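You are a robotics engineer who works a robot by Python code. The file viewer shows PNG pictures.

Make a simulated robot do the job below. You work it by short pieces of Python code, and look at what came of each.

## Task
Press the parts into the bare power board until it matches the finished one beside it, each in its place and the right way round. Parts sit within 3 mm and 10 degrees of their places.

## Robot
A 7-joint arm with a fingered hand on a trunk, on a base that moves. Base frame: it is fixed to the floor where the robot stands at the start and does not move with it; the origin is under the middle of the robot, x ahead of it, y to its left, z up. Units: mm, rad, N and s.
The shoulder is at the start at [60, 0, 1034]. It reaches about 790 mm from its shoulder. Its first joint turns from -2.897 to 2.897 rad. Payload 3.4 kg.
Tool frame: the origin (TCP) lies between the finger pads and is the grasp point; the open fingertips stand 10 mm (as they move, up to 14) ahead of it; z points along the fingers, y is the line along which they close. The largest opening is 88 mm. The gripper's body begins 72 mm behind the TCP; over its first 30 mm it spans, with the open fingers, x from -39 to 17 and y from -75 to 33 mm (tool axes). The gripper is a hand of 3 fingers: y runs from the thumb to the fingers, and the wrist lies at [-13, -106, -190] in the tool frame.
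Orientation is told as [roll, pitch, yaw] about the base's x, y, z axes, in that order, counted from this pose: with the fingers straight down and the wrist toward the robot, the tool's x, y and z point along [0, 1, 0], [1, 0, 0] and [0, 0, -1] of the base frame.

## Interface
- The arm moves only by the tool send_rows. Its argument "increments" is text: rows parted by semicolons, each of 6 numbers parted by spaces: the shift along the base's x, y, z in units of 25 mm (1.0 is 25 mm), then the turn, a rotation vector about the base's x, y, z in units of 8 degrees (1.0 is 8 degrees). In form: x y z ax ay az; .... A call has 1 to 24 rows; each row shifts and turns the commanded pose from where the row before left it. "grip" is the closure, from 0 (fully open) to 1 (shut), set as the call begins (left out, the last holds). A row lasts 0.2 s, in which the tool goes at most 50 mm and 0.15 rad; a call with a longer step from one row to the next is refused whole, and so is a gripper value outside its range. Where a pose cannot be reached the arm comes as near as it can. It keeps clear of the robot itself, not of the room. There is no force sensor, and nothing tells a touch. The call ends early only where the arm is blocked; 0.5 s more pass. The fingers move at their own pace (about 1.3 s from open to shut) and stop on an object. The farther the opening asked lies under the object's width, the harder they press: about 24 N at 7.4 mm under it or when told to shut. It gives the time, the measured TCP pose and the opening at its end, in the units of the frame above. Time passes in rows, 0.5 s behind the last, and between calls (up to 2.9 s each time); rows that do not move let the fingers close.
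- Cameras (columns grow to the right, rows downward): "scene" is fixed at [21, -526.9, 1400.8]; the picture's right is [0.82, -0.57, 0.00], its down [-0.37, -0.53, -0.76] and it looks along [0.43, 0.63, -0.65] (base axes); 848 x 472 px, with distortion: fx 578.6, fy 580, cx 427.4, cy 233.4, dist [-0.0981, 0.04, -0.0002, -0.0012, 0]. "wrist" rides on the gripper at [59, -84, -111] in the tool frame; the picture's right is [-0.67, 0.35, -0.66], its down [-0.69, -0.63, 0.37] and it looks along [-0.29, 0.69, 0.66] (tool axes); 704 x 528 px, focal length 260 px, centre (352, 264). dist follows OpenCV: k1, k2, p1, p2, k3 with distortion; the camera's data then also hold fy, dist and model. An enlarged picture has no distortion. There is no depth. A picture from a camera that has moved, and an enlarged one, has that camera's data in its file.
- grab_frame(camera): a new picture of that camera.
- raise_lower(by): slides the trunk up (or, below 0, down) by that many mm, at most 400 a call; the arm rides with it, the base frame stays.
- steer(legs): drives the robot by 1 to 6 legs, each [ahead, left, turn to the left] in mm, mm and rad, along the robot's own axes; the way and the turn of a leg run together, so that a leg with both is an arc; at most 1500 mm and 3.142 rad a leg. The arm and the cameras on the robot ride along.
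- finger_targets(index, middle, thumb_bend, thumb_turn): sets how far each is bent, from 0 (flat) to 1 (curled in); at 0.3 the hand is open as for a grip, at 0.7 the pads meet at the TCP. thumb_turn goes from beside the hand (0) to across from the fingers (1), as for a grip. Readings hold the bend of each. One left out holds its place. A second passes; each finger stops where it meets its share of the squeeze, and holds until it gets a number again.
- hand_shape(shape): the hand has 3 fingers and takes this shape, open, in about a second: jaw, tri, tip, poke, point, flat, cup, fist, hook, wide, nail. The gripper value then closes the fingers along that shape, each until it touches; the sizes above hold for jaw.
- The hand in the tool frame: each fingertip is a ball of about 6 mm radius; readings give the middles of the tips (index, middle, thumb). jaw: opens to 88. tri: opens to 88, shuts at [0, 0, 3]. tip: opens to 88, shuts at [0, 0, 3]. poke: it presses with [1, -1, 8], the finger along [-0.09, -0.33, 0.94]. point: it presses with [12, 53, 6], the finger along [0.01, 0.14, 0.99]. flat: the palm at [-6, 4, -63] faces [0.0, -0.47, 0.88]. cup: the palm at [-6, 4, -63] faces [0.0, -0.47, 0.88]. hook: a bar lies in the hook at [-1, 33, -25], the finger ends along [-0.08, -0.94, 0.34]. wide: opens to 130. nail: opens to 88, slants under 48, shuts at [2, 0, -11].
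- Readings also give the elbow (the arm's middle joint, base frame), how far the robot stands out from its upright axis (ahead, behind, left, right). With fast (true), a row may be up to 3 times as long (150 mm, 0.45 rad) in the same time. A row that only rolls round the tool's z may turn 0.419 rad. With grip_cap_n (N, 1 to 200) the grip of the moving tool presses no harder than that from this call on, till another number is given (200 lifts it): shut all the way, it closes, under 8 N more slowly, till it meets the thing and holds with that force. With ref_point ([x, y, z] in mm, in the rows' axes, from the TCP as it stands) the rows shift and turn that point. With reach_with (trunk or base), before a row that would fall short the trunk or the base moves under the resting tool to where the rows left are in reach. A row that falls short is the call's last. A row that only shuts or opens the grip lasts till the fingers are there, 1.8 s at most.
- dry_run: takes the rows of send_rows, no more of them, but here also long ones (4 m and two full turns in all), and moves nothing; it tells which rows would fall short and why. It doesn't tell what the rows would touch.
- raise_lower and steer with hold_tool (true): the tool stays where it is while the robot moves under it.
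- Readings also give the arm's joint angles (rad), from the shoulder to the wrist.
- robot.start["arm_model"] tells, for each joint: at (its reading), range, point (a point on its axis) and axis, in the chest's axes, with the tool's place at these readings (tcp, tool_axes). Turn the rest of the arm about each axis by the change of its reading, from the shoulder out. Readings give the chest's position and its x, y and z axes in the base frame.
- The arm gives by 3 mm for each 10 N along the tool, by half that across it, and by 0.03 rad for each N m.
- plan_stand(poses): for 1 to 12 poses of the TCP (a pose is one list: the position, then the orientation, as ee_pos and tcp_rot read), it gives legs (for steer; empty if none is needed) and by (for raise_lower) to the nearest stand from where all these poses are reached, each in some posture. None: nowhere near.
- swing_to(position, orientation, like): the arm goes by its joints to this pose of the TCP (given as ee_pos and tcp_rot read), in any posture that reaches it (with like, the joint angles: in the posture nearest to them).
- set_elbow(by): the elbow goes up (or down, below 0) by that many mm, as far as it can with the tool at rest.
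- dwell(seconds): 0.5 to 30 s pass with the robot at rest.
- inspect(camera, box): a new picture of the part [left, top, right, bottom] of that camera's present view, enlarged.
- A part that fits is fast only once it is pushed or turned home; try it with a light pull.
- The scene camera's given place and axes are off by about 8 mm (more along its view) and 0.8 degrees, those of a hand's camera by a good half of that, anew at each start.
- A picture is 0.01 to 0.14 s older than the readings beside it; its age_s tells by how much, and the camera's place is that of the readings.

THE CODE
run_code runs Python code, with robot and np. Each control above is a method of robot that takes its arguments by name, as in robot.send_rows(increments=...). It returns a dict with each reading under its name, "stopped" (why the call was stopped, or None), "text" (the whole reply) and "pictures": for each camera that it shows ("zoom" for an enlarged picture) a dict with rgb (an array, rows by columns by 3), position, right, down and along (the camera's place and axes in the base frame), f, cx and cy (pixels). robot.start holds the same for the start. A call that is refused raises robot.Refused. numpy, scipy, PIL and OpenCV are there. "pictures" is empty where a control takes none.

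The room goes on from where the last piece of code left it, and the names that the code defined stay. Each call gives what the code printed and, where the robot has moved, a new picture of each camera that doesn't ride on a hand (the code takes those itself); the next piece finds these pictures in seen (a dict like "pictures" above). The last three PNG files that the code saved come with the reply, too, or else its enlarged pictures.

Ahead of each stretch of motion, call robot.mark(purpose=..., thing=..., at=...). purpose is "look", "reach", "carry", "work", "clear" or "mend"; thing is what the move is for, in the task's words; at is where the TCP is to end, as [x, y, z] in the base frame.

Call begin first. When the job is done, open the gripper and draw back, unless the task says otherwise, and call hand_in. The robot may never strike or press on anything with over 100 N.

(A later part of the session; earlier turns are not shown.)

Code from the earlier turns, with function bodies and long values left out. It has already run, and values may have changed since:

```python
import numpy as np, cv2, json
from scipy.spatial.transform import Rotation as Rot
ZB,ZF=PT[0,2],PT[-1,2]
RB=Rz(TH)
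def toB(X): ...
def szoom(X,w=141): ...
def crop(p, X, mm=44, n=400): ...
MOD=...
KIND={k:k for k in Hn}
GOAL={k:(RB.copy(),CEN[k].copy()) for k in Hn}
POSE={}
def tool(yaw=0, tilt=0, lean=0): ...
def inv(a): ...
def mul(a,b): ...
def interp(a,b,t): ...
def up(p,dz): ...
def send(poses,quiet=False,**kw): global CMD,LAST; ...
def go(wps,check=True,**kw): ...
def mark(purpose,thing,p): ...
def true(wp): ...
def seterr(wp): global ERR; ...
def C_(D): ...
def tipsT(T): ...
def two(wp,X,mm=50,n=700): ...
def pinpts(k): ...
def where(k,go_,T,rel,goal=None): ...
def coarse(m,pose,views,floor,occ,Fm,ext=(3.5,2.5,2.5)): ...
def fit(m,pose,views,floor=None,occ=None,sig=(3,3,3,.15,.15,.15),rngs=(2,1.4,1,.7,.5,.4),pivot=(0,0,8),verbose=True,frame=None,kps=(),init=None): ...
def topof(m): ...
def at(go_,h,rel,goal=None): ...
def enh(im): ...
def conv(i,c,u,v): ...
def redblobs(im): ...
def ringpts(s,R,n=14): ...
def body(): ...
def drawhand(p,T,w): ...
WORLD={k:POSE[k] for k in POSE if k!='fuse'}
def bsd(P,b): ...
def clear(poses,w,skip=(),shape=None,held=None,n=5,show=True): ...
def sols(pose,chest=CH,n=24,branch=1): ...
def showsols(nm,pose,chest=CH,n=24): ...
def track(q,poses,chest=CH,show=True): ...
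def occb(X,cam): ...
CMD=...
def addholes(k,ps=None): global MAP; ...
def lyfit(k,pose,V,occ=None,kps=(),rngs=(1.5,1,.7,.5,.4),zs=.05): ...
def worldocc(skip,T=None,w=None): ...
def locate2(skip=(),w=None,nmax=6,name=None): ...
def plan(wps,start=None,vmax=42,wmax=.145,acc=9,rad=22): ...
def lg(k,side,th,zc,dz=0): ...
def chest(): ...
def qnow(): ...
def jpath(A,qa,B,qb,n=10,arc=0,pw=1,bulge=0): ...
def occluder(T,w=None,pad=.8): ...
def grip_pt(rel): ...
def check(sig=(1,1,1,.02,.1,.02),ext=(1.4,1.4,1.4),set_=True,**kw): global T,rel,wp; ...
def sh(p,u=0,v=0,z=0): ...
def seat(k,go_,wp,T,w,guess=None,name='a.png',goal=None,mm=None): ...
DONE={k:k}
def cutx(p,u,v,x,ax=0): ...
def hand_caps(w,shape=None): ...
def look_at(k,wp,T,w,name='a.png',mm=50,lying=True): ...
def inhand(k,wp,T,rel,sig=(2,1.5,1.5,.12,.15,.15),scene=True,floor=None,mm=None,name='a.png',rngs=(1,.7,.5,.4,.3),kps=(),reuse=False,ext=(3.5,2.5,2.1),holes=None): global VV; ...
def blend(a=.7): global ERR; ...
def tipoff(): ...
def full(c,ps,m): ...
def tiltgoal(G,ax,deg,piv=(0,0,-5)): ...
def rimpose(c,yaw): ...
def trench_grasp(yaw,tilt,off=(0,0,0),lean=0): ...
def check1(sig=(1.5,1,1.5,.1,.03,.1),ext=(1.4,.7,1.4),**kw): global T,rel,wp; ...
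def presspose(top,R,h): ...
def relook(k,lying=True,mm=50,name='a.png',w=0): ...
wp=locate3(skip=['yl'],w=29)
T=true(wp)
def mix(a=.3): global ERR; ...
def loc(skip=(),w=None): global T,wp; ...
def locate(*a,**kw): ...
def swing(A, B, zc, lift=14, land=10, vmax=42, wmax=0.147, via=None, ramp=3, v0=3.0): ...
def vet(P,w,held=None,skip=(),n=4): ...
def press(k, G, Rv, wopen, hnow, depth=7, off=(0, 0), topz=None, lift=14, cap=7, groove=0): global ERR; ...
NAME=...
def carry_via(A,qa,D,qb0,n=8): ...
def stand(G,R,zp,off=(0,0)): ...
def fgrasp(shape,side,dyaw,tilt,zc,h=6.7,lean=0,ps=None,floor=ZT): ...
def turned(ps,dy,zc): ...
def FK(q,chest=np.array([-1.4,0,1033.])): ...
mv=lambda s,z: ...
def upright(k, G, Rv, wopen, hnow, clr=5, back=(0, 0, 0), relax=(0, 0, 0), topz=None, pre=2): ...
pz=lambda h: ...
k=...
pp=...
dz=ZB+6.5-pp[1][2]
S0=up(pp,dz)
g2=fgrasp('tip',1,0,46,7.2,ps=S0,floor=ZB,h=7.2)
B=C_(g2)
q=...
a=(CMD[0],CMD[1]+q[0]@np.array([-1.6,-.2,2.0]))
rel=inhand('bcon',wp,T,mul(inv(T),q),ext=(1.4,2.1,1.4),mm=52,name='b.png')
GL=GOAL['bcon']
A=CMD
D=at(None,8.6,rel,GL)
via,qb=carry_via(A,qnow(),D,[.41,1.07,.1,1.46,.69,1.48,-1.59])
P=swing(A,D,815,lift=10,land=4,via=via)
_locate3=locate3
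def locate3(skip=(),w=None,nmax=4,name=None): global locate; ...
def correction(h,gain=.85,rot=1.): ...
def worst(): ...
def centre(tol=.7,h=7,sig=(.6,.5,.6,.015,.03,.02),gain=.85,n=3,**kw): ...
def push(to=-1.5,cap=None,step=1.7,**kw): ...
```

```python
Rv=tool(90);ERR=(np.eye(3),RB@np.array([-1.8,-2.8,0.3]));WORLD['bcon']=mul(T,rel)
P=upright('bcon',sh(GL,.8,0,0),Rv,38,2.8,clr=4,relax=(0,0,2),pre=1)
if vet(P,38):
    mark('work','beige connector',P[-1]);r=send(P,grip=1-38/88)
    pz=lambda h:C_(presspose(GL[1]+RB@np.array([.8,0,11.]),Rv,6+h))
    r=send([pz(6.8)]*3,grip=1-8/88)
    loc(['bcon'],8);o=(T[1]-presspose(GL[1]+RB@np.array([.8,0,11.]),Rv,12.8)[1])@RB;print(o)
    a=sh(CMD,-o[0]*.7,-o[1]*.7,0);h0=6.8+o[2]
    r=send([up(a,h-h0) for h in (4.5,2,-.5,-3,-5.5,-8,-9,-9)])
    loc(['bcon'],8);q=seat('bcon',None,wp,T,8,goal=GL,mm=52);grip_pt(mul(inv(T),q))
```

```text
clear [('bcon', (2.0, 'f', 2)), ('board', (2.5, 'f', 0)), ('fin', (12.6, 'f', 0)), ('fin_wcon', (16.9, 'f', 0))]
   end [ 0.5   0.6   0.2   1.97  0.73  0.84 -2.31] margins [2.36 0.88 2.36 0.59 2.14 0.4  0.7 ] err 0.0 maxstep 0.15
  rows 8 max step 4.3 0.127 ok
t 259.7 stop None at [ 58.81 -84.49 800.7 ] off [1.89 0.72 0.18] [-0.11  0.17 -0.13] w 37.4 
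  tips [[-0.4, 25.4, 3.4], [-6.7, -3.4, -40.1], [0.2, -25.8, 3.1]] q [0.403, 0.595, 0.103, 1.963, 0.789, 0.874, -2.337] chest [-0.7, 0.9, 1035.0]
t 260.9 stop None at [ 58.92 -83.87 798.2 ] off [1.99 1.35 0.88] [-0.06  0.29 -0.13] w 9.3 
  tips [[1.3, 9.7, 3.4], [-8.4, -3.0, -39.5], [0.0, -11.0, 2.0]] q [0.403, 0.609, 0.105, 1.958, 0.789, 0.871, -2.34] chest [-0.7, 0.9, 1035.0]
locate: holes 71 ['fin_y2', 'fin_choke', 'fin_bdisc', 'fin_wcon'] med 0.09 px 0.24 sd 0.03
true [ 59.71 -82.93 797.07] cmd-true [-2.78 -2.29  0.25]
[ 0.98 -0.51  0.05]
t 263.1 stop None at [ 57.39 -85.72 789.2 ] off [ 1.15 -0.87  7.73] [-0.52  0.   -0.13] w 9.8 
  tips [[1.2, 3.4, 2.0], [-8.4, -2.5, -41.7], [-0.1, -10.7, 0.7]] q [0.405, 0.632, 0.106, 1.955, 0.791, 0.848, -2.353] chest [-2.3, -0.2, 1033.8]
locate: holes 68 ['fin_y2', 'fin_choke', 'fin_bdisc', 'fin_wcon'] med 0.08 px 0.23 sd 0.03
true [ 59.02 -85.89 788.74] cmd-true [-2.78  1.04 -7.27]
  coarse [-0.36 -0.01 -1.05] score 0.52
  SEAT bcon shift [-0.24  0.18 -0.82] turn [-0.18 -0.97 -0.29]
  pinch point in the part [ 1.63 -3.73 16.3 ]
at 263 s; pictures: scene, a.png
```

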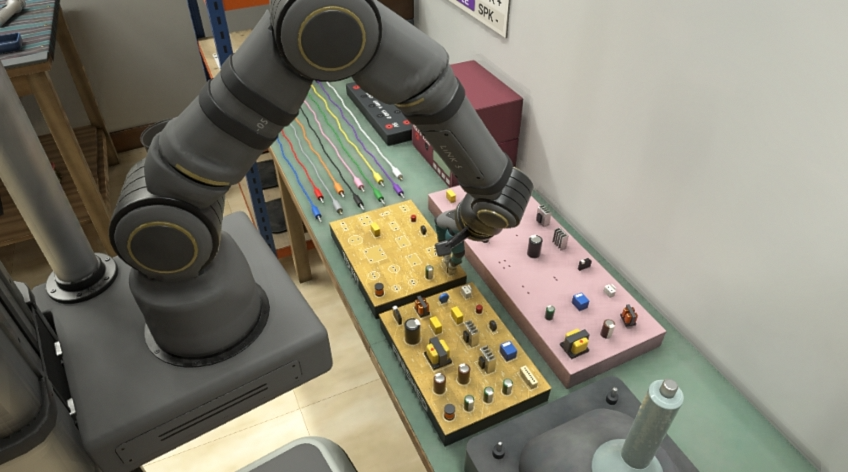

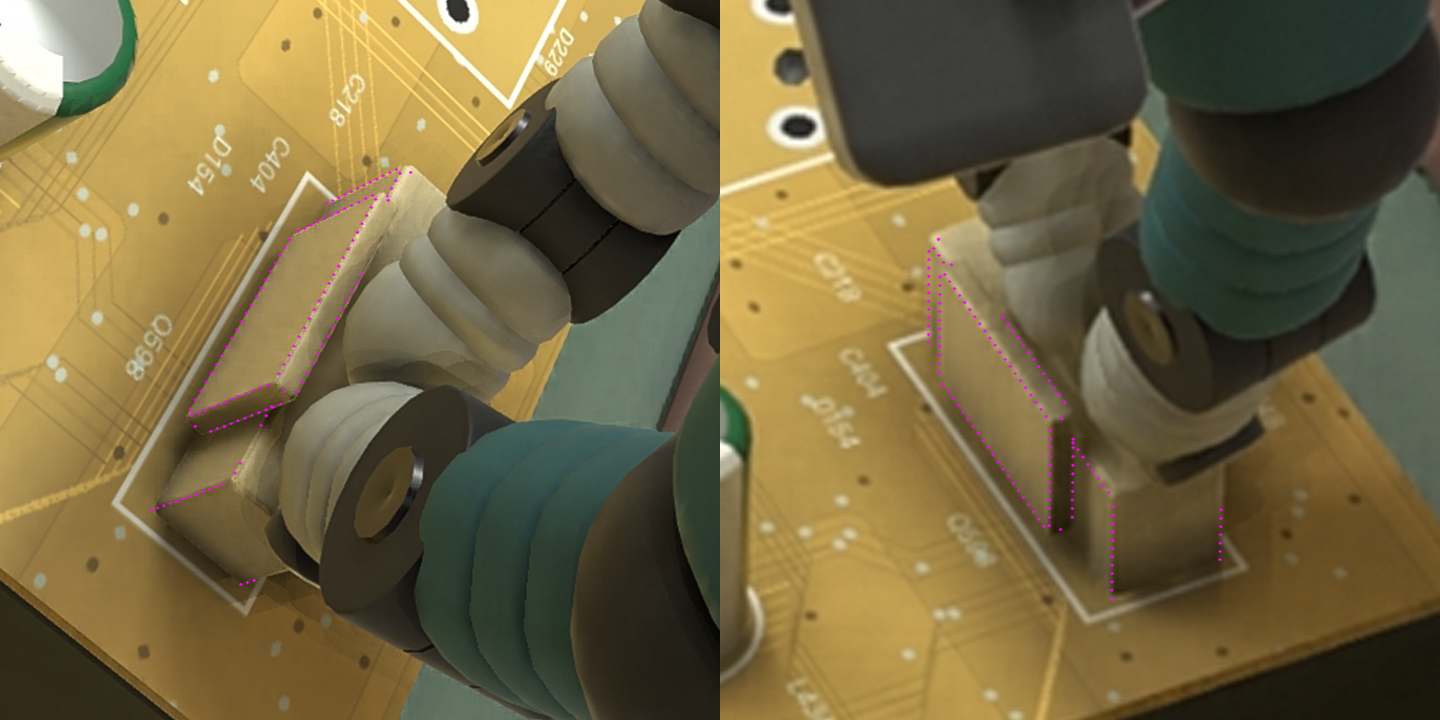

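```python
def finpose(go_): return (GOAL[go_][0],GOAL[go_][1]+RB@np.array([0,-232.,0]))
FZ={}
def finz(go_):
    if go_ not in FZ:
        kk='fin_'+go_;m_=MOD[KIND[kk]];G=finpose(go_);X=G[1]+[0,0,topof(m_)/2];V=[crop(szoom(X),X,max(topof(m_)+24,44),720)]
        q=fit(m_,G,V,floor=ZB,occ=worldocc([kk]),sig=(.15,.15,1,.01,.01,.01),rngs=(.8,.6,.4,.3),frame=RB,pivot=(0,0,-3),verbose=False);FZ[go_]=round(float((q[1]-G[1])[2]),2)
    return FZ[go_]
print({g_:finz(g_) for g_ in GOAL})
def liftoff(go_,w=0,H=30,**kw):
    global q
    mark('clear',NAME[k],up(CMD,H));send([up(CMD,z*H/30) for z in (3,7,12,19,26,30)],quiet=True)
    loc([k],w);q=seat(k,None,wp,T,w,goal=GL,guess=GL,name='b.png',**kw);d=mul(inv(GL),q);tl=np.degrees(np.arccos(min(1,d[0][2,2])))
    ok=d[1][2]<max(FZ[go_],-.3)+.35 and tl<2;WORLD[k]=q;print('  finished board reads',FZ[go_],'seated' if ok else 'NOT SEATED')
    if ok: DONE[go_]=k
    return ok
if liftoff('bcon',8,mm=52):
    k='bdisc';m=MOD['bdisc'];print(m);g=stand(POSE['bdisc'],tool(90),9.3);ERR=(np.eye(3),RB@np.array([-1.8,-2.8,0.2]))
    P=swing(CMD,C_(up(g,17)),818,lift=0,land=6)
    if vet(P,16):
        mark('reach','blue disc',g);r=send(P,grip=1-16/88,grip_cap_n=8)
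        loc(['bdisc'],16);q=look_at('bdisc',wp,T,16,mm=56,lying=False)
```

```text
{'wcon': -0.1, 'bdisc': -0.19, 'choke': 0.32, 'fuse': -0.21, 'y2': -0.01, 'rect': 0.03, 'y1': -0.13, 'ntc': -0.07, 'hs1': -0.33, 'big': 0.2, 'relay': -0.03, 'trafo': 0.54, 'hs2': -0.43, 'bcon': -0.21, 'br2': -0.07, 'br1': -0.17, 'g3': -0.46, 'g2': -0.48, 'g1': -0.5, 'ind': 0.21}
locate: holes 70 ['fin_y2', 'fin_choke', 'fin_bdisc', 'fin_wcon'] med 0.08 px 0.15 sd 0.03
true [ 57.67 -82.29 809.68] cmd-true [-1.43 -2.56  1.79]
  coarse [-0.36 -0.01  0.35] score 0.61
  SEAT bcon shift [ 0.01  0.32 -0.01] turn [-0.21 -1.06  0.03]
  finished board reads -0.21 seated
[{'t': 'cyl', 'c': array([ 0. , -2.6,  9. ]), 'ax': array([0., 1., 0.]), 'R': 7.75, 'h': 5.2, 'r': 1.3, 'pin': False, 'draw': True}, {'t': 'box', 'lo': array([-5. , -1.7,  0. ]), 'hi': array([5. , 1.7, 3. ]), 'r': 0.5, 'draw': True}, {'t': 'cyl', 'c': array([ 3.75,  0.  , -6.  ]), 'ax': array([0., 0., 1.]), 'R': 0.6, 'h': 6.0, 'r': 0.0, 'pin': True, 'draw': True}, {'t': 'cyl', 'c': array([-3.75,  0.  , -6.  ]), 'ax': array([0., 0., 1.]), 'R': 0.6, 'h': 6.0, 'r': 0.0, 'pin': True, 'draw': True}]
  clear [('bdisc', (7.5, 'f', 9)), ('foam', (19.9, 'f', 9)), ('meter', (20.2, 'f', 7)), ('brl', (23.4, 'f', 9))]
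   end [ 0.04  1.01  0.12  1.18  0.67  0.96 -1.8 ] margins [2.46 1.05 2.42 0.6  2.09 1.04 0.72] err 0.0 maxstep 0.17
  rows 10 max step 41.1 0.0 ok
t 267.0 stop None at [196.07  67.59 803.3 ] off [ 1.92 -0.21 -1.31] [-0.23  0.17 -0.07] w 14.7 
  tips [[0.4, 13.7, 3.9], [-8.0, -3.0, -38.2], [-0.4, -14.5, 1.3]] q [0.044, 1.028, 0.124, 1.148, 0.658, 0.965, -1.782] chest [0.9, -0.1, 1033.9]
locate: holes 12 ['ya'] med 0.05 px 0.1 sd 0.14
true [197.34  69.55 803.17] cmd-true [-3.19 -1.75  1.44]
  fit shift [-0.05  0.09  0.02] turn [-0.02  0.11  0.32] med 0.06 n 126 sd [0.13 0.14 0.18] [0.57 0.88 1.07] kp []
at 267 s; pictures: scene, b.png, a.png
```

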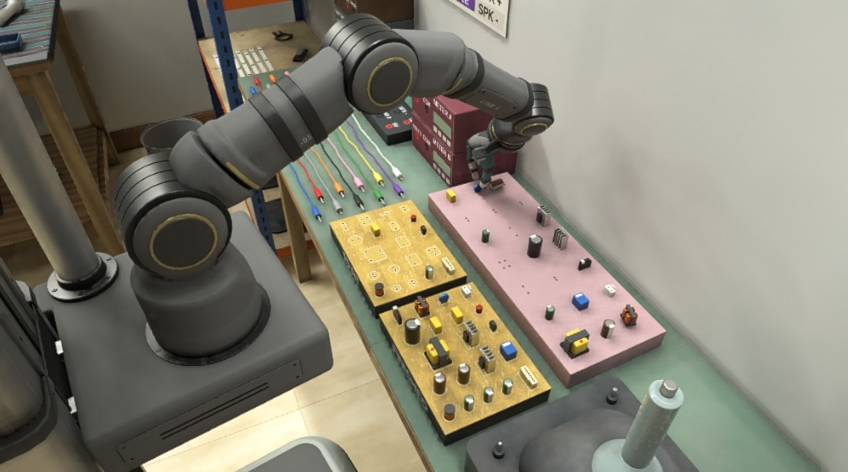

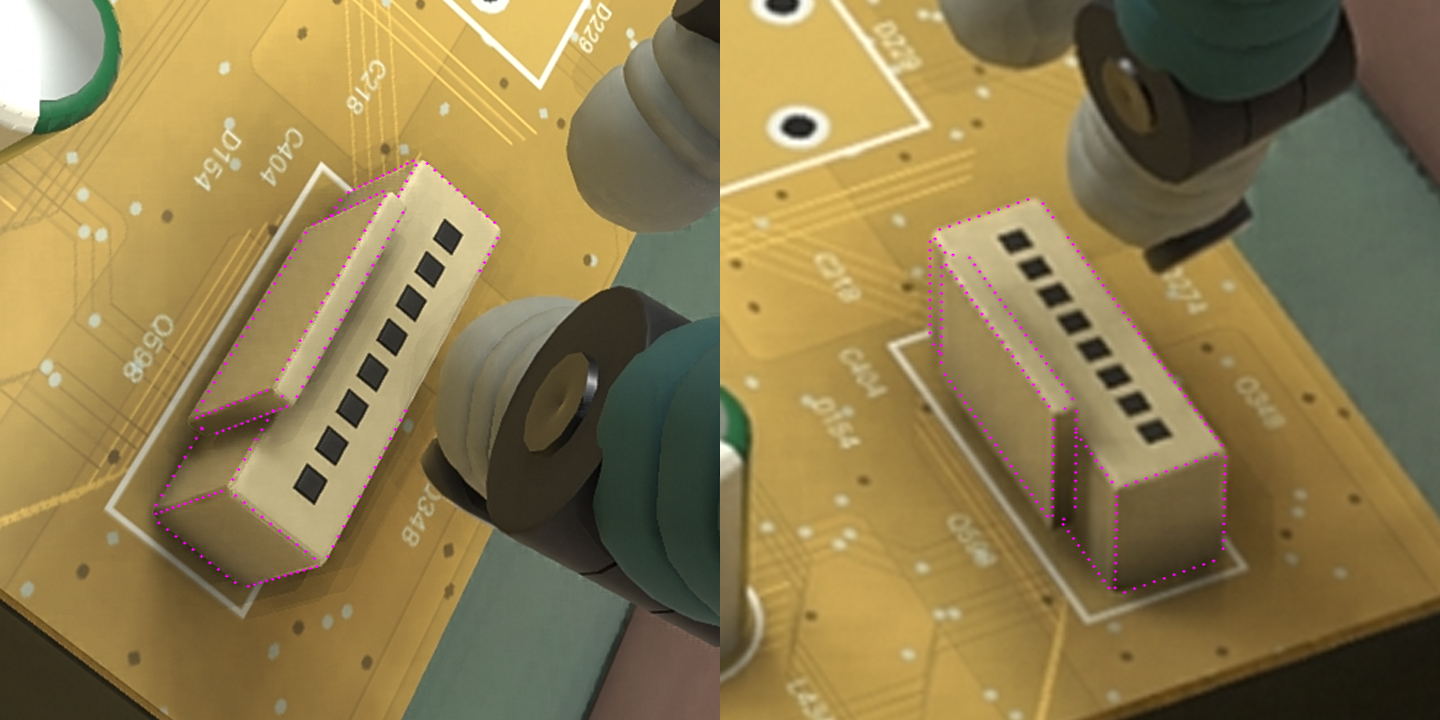

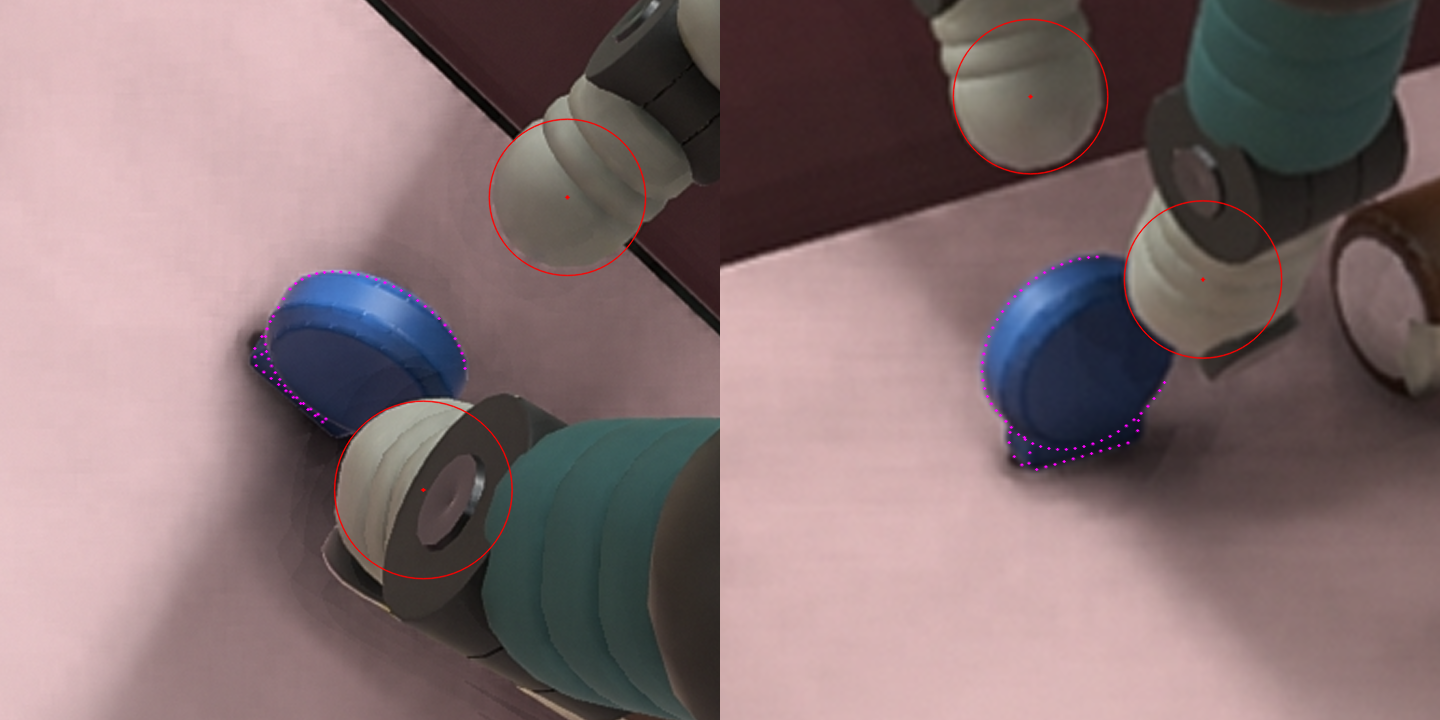

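```python
g=stand(POSE['bdisc'],tool(90),10.3);mix(.5)
r=go([(C_(g),6)]);r=send([CMD]*3,grip=1,grip_cap_n=7)
WH=5;WORLD.pop('bdisc');loc();print((T[1]-g[1])@g[0])
rel=inhand(k,wp,T,mul(inv(T),POSE[k]),sig=(.7,.7,.4,.08,.03,.05),ext=(.7,1.05,.35),floor=ZF,name='b.png');grip_pt(rel);pp=mul(T,rel);print(toB(pp[1]),pp[0].T@RB)
GL=GOAL['bdisc'];ERR=(np.eye(3),RB@np.array([-1.8,-2.6,0.4]));D=at(None,9,rel,GL);P=swing(CMD,D,815,lift=13,land=6)
if np.linalg.norm((T[1]-g[1])[:2])<3 and vet(P,5,(k,rel)):
    mark('carry','blue disc',D);r=send(P)
    d=check(sig=(1,1,1,.1,.05,.1));print(tipoff())
```

```text
t 268.1 stop None at [195.87  68.88 787.8 ] off [ 1.96  0.   -1.48] [-0.23  0.27 -0.07] w 14.7 
  tips [[0.4, 13.7, 3.9], [-8.0, -3.0, -38.2], [-0.4, -14.5, 1.3]] q [0.044, 1.063, 0.129, 1.136, 0.66, 0.946, -1.798] chest [0.9, -0.1, 1033.9]
t 269.6 stop None at [195.89  69.39 788.2 ] off [ 1.99  0.51 -1.08] [-0.23  0.27 -0.07] w 1.0 
  tips [[2.4, 4.7, 4.5], [-8.4, -3.6, -44.2], [0.3, -7.5, 2.3]] q [0.044, 1.061, 0.129, 1.136, 0.661, 0.946, -1.798] chest [0.9, 0.0, 1033.9]
locate: holes 8 ['ya'] med 0.07 px 0.14 sd 0.14
true [197.21  71.1  788.79] cmd-true [-3.3  -2.23  0.49]
[-1.26  0.5  -0.38]
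  coarse [ 0. -0.  0.] score 0.64
  fit shift [ 0.19 -0.01 -0.1 ] turn [ 0.99  0.69 -1.04] med 0.05 n 94 sd [0.17 0.25 0.25] [1.09 1.2  1.86] kp []
  pinch point in the part [ 1.44  0.51 10.58]
[194.94  70.38 775.54] [[ 1.    0.02 -0.01]
 [-0.02  1.   -0.02]
 [ 0.01  0.02  1.  ]]
  clear [('foam', (-3.9, 'p', 0)), ('board', (2.8, 'p', 12)), ('ya', (3.7, 'p', 5)), ('meter', (15.8, 'f', 4))]
   end [ 0.25  0.6   0.46  2.1   0.96  0.47 -2.16] margins [2.61 1.02 2.11 0.46 1.9  1.06 0.84] err 0.0 maxstep 0.19
  rows 13 max step 35.1 0.005 ok
t 272.6 stop None at [ 19.22  88.29 794.9 ] off [-0.31  1.    1.69] [-0.28  0.14  0.05] w 0.1 
  tips [[2.3, 5.5, 3.7], [-8.0, -1.6, -48.8], [0.9, -6.7, 2.3]] q [0.161, 0.585, 0.361, 2.086, 1.012, 0.508, -2.18] chest [1.1, 1.1, 1033.7]
locate: holes 18 ['yl', 'fuse', 'ya'] med 0.07 px 0.2 sd 0.06
true [ 21.03  89.57 793.6 ] cmd-true [-1.5  -2.28 -0.39] [ 0.28 -0.02 -0.05] meas-true [-1.81 -1.28  1.3 ]
  coarse [ 0.7   0.35 -0.35] score 0.66
  fit shift [ 0.62  0.55 -0.01] turn [ 3.88 -1.08 -0.9 ] med 0.06 n 108 sd [0.16 0.32 0.31] [1.3  0.89 2.52] kp []
  pinch point in the part [ 2.04 -0.06 10.52]
  part from goal: shift [-0.71 -0.57  9.84] turn [-4.19 -1.01  0.9 ] pin tips off [[-0.6, -0.95, 9.92], [-0.6, -1.07, 9.79]]
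[-0.6  -1.01  9.86]
at 273 s; pictures: scene, b.png, a.png
```

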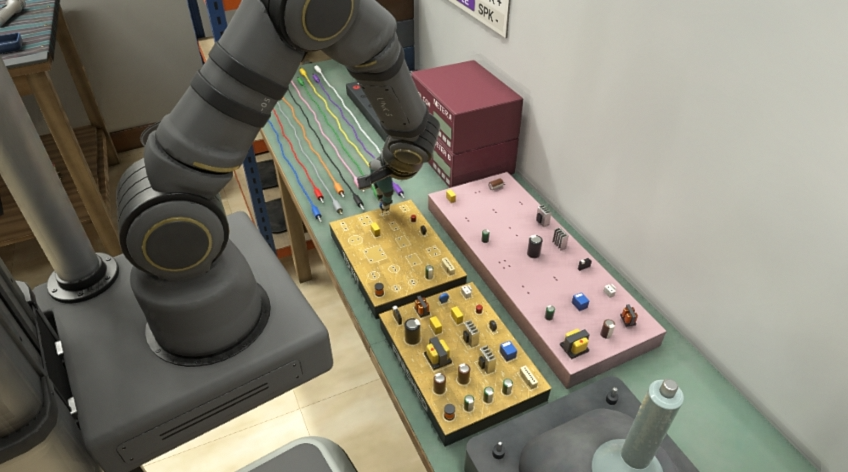

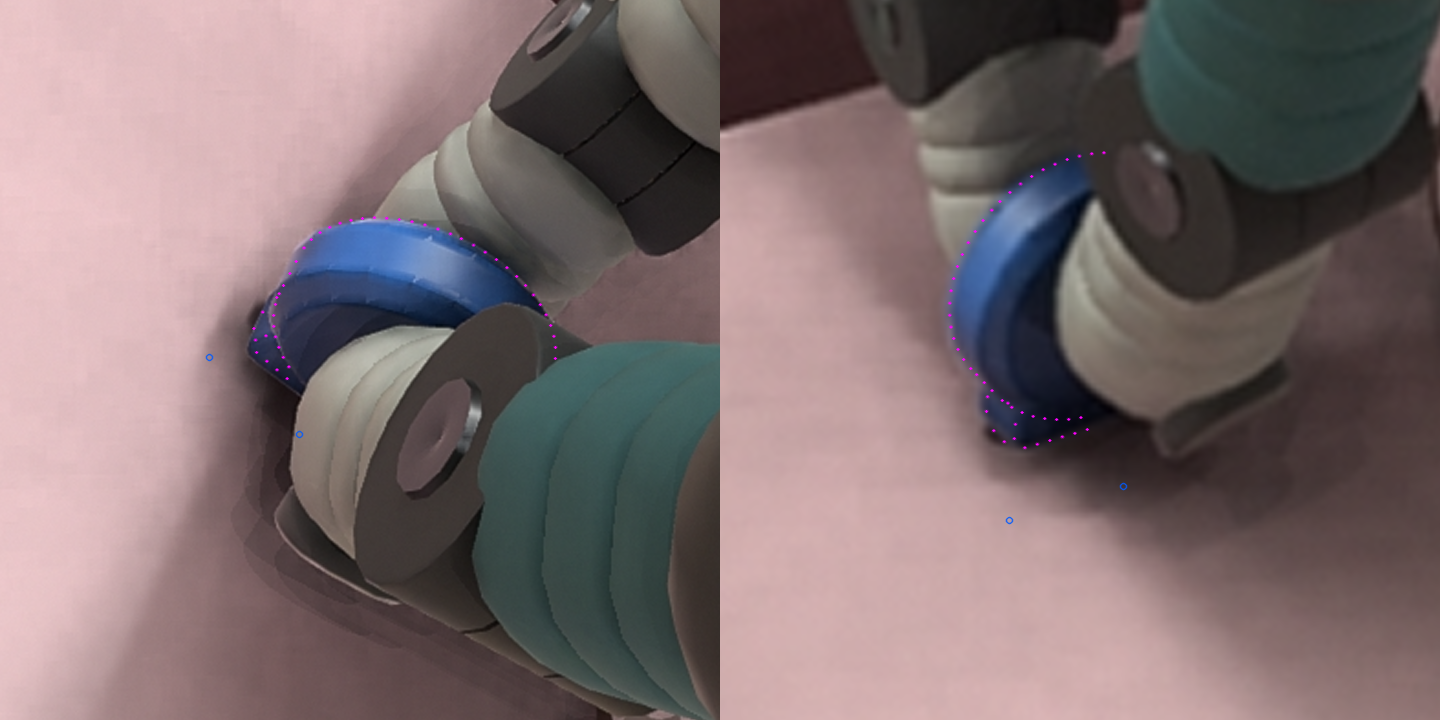

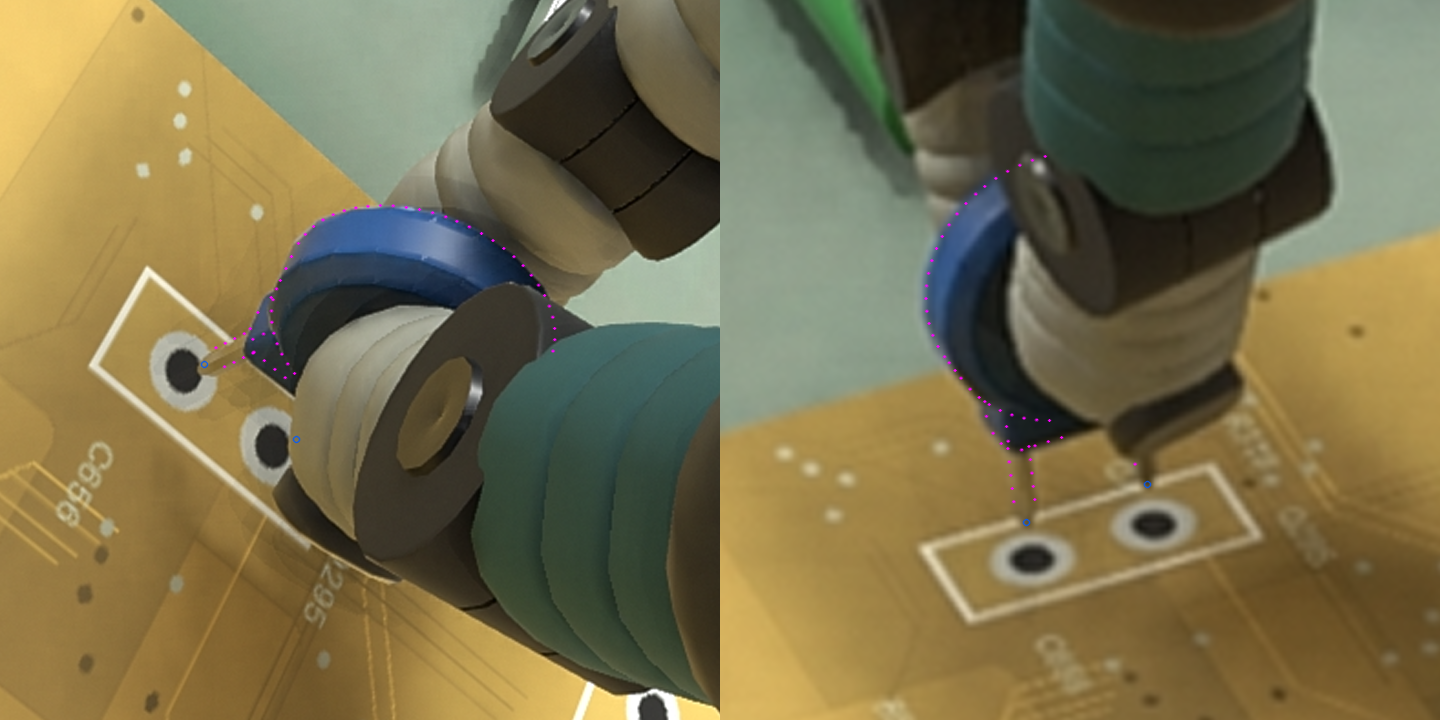

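```python
rel=inhand(k,wp,T,rel,sig=(1,1,1,.1,.05,.1),floor=ZB,reuse=True,kps=[(0,(-3.75,0,-6),200,373),(1,(-3.75,0,-6),306,523),(1,(3.75,0,-6),428,486)]);where(k,None,T,rel,GL)
o=centre(sig=(.3,.3,.3,.01,.015,.015))
if worst()<.8: d=push(-2.5)
```

```text
fit shift [ 0.25 -0.46 -0.58] turn [ 1.26  0.11 -0.75] med 0.07 n 115 sd [0.12 0.28 0.25] [0.5  0.43 1.47] kp [-0.   -0.08  0.06  0.08 -0.01 -0.  ]
  part from goal: shift [-0.99 -1.29 10.44] turn [-5.45 -0.9   1.65] pin tips off [[-0.89, -1.75, 10.52], [-0.88, -1.97, 10.41]]
locate: holes 16 ['yl', 'fuse', 'ya'] med 0.06 px 0.17 sd 0.05
true [ 23.25  89.17 790.46] cmd-true [-2.65 -2.16 -0.66] [ 0.62  0.13 -0.15] meas-true [-0.25 -0.5  -0.76]
  fit shift [ 0.13  0.11 -0.03] turn [-0.03  0.21  0.11] med 0.07 n 100 sd [0.1  0.18 0.21] [0.51 0.6  0.8 ] kp []
  pinch point in the part [2.43 0.33 9.95]
  part from goal: shift [ 0.89 -0.35  7.31] turn [-0.3   0.07  0.  ] pin tips off [[0.89, -0.39, 7.3], [0.89, -0.39, 7.31]]
   tips [ 0.89 -0.39  7.31] worst 0.97
locate: holes 15 ['yl', 'fuse', 'ya'] med 0.06 px 0.17 sd 0.05
true [ 22.03  89.31 790.06] cmd-true [-2.2  -2.07 -0.56] [ 0.09  0.29 -0.05] meas-true [-0.81 -0.92  0.54]
  fit shift [-0.21 -0.01 -0.05] turn [ 0.13 -0.66 -0.12] med 0.06 n 99 sd [0.1  0.18 0.21] [0.52 0.63 0.8 ] kp []
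  pinch point in the part [2.22 0.36 9.91]
  part from goal: shift [ 0.05 -0.08  6.92] turn [ 0.36 -0.82 -0.05] pin tips off [[0.13, -0.05, 6.97], [0.13, -0.04, 6.87]]
   tips [ 0.13 -0.04  6.92] worst 0.14
t 275.3 stop None at [ 21.8   89.29 782.7 ] off [2.03 2.03 2.62] [-0.05 -0.15  0.03] w 0.3 
  tips [[1.4, 5.0, 4.0], [-8.0, -1.6, -48.8], [0.9, -6.7, 2.3]] q [0.26, 0.67, 0.405, 2.087, 1.175, 0.534, -2.395] chest [-0.6, -0.4, 1034.5]
locate: holes 14 ['yl', 'fuse'] med 0.07 px 0.19 sd 0.05
true [ 22.84  89.92 782.16] cmd-true [-3.07 -2.65 -2.09]
  coarse [-0.35  0.   -1.75] score 0.72
  fit shift [-0.45  0.16 -1.22] turn [ 0.63  2.99 -0.68] med 0.05 n 85 sd [0.2  0.4  0.46] [1.45 1.55 2.  ] kp []
  pinch point in the part [1.82 0.37 8.66]
  part from goal: shift [0.79 0.4  0.38] turn [-0.09  2.15  0.94] pin tips off [[0.56, 0.45, 0.24], [0.57, 0.33, 0.52]]
[0.57 0.39 0.38]
at 275 s; pictures: scene, b.png, a.png
```

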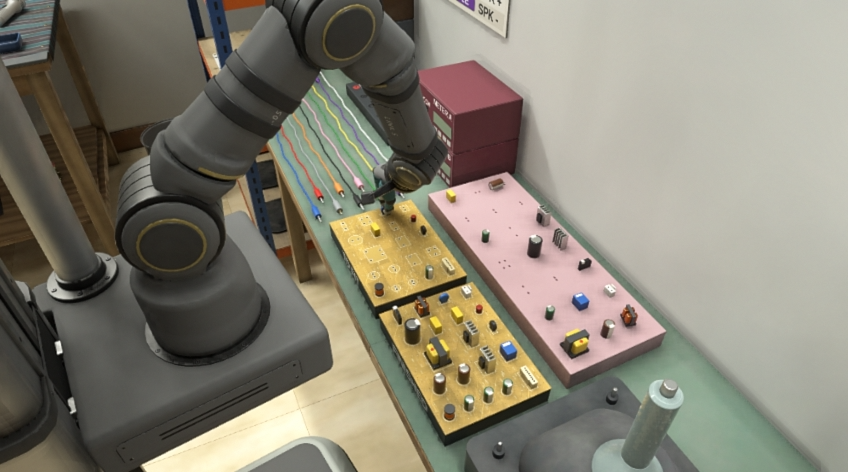

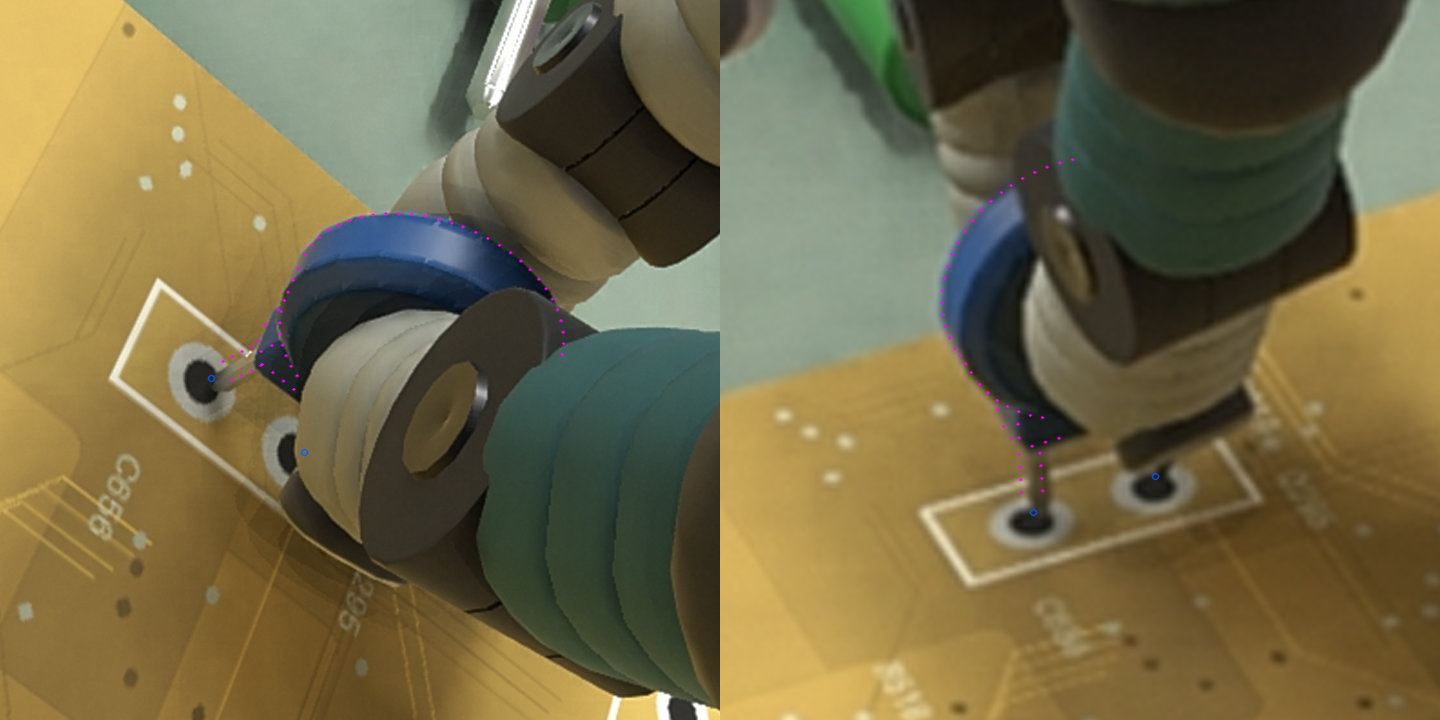

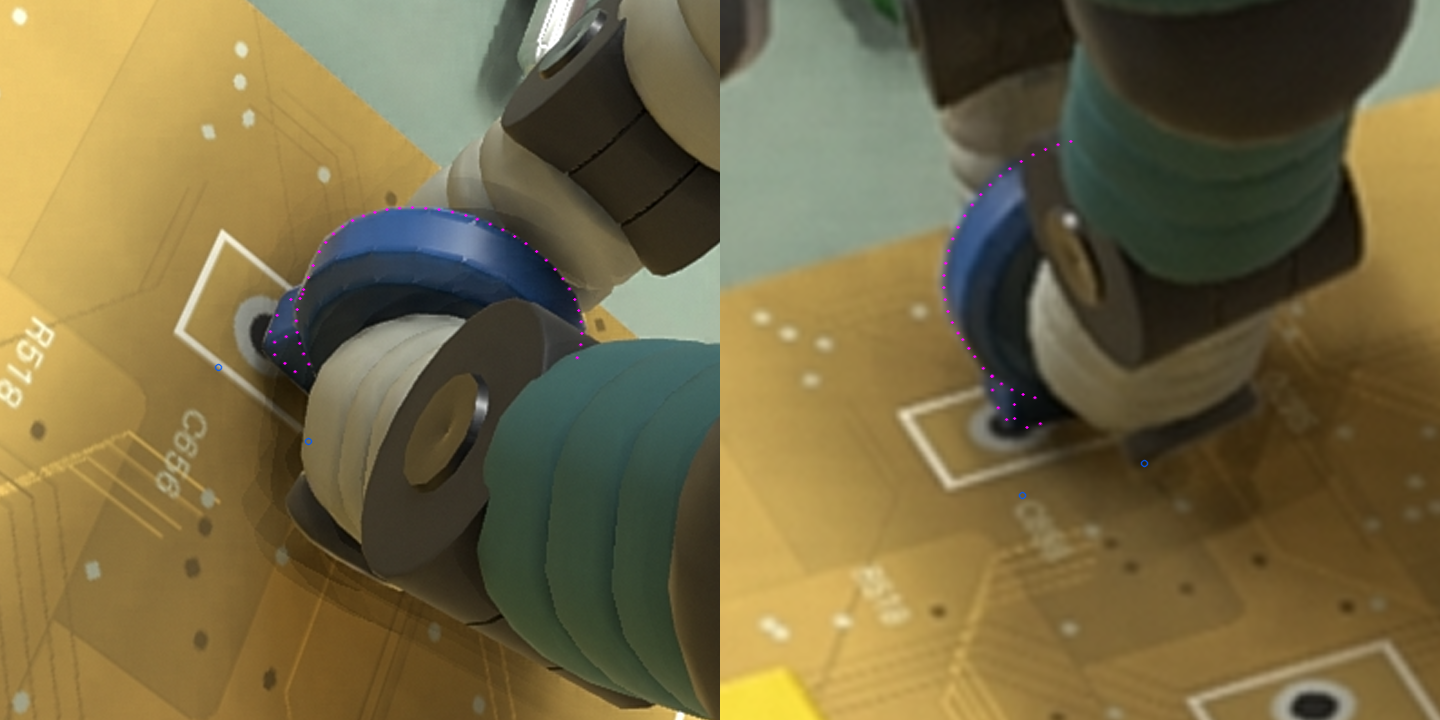

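```python
A=CMD
send([sh(A,-.8,-.2,-1.2),sh(A,-1.2,-.3,-2.6),sh(A,-1.2,-.3,-2.6)],grip_cap_n=8.5)
loc(['bdisc']);q=seat(k,None,wp,T,5,goal=GL,name='b.png');z0=T[1][2];grip_pt(mul(inv(T),q))
B=(CMD[0],np.array([CMD[1][0],CMD[1][1],z0+2.6]))
send([interp(CMD,B,.5),B,B]);loc(['bdisc']);q=seat(k,None,wp,T,5,goal=GL);grip_pt(mul(inv(T),q))
```

```text
t 276.1 stop None at [ 20.09  89.23 780.9 ] off [1.52 2.26 3.42] [-0.05 -0.26  0.02] w 1.3 
  tips [[1.4, 5.0, 4.0], [-8.0, -1.6, -48.8], [0.9, -6.7, 2.3]] q [0.264, 0.672, 0.408, 2.091, 1.18, 0.529, -2.405] chest [-0.6, -0.4, 1034.5]
locate: holes 13 ['yl', 'fuse'] med 0.08 px 0.19 sd 0.06
true [ 22.22  89.64 781.22] cmd-true [-3.66 -2.67 -3.74]
  coarse [ 0.34 -0.01  0.  ] score 0.72
  SEAT bdisc shift [0.13 0.01 0.05] turn [0.2  2.1  0.18]
  pinch point in the part [1.9  0.55 8.04]
t 276.8 stop None at [ 20.97  88.76 783.1 ] off [ 2.4   1.79 -0.72] [-0.16 -0.14  0.03] w 0.6 
  tips [[1.4, 5.0, 4.0], [-8.0, -1.6, -48.8], [0.8, -8.0, 2.8]] q [0.262, 0.661, 0.408, 2.096, 1.175, 0.532, -2.393] chest [0.5, -0.1, 1034.1]
locate: holes 14 ['yl', 'fuse'] med 0.07 px 0.18 sd 0.05
true [ 21.77  89.65 782.54] cmd-true [-3.21 -2.69  1.28]
  coarse [ 0.34 -0.01 -0.35] score 0.73
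  SEAT bdisc shift [ 0.04 -0.02 -0.04] turn [0.57 1.24 0.05]
  pinch point in the part [1.62 0.66 9.41]
at 277 s; pictures: scene, b.png, a.png
```

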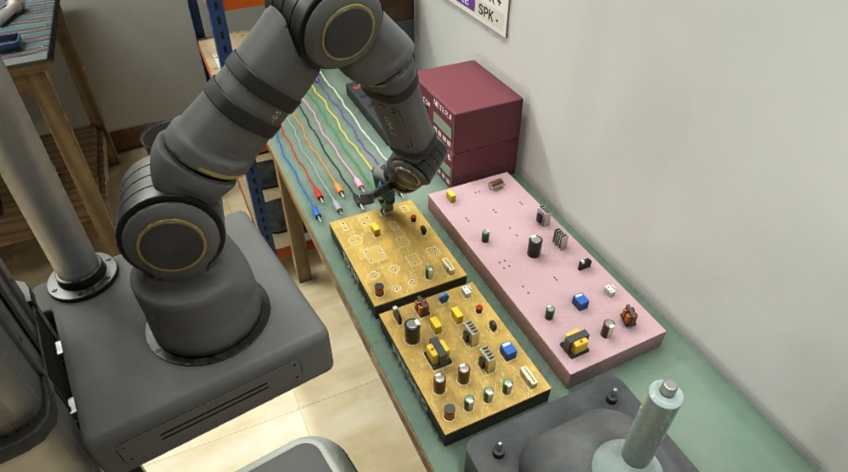

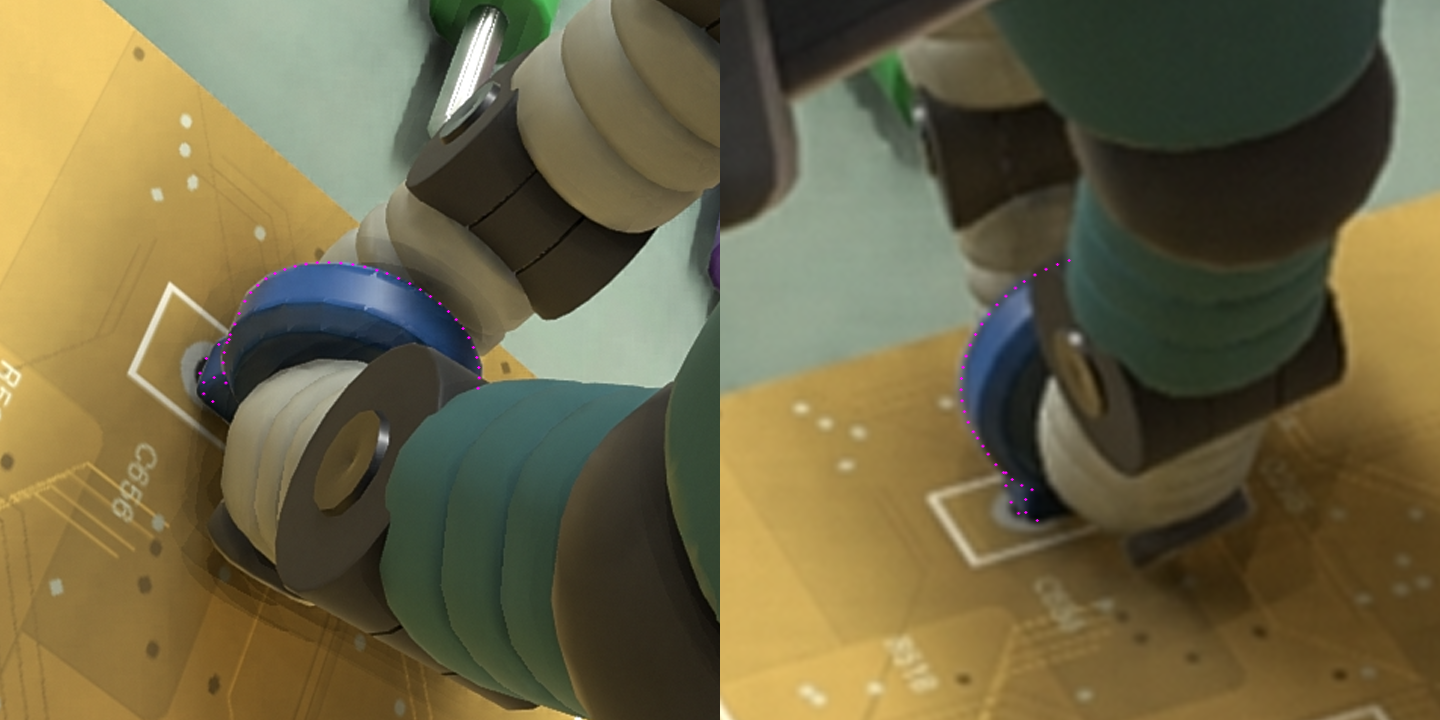

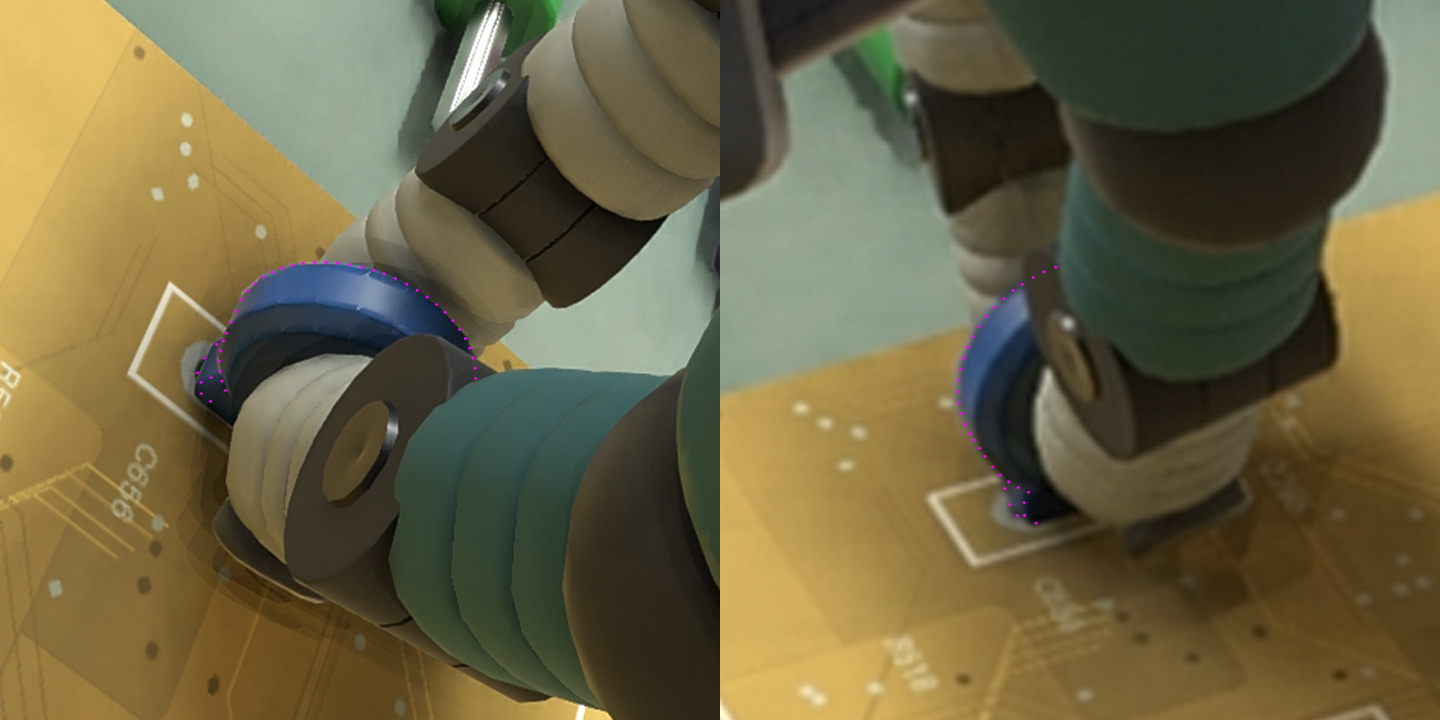

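```python
Rv=tool(90);ERR=(np.eye(3),RB@np.array([-2.9,-2.5,0.2]));top=GL[1]+[0,0,16.75]
pz=lambda h:C_(presspose(top,Rv,4.6+h))
mark('work','blue disc',pz(0));A=CMD;B=pz(6)
send([up(A,-.8)]+[interp(A,B,t) for t in (.1,.4,.75,1)],grip=1-13/88,quiet=True)
send([B]*2+[pz(h) for h in (4,1.5,-1,-3.5,-6,-6.5,-6.5)],grip=1,grip_cap_n=8)
ok=liftoff('bdisc',0,H=26)
```

```text
t 281.6 stop None at [ 17.39  87.7  791.8 ] off [0.37 0.76 3.53] [ 0.06  0.17 -0.13] w 0.0 
  tips [[2.7, 2.3, 2.4], [-7.1, -2.2, -45.9], [-1.1, -6.1, 1.6]] q [0.124, 0.588, 0.328, 2.073, 0.997, 0.527, -2.164] chest [-1.4, 0.2, 1034.8]
locate: holes 22 ['yl', 'fuse', 'ya'] med 0.07 px 0.21 sd 0.07
true [ 19.58  89.6  814.09] cmd-true [-2.56 -2.66  0.18]
  coarse [-0.01 -0.36  0.35] score 0.74
  SEAT bdisc shift [ 0.06 -0.19  0.05] turn [-0.43  1.28  0.07]
  finished board reads -0.19 seated
at 283 s; pictures: scene, b.png
```

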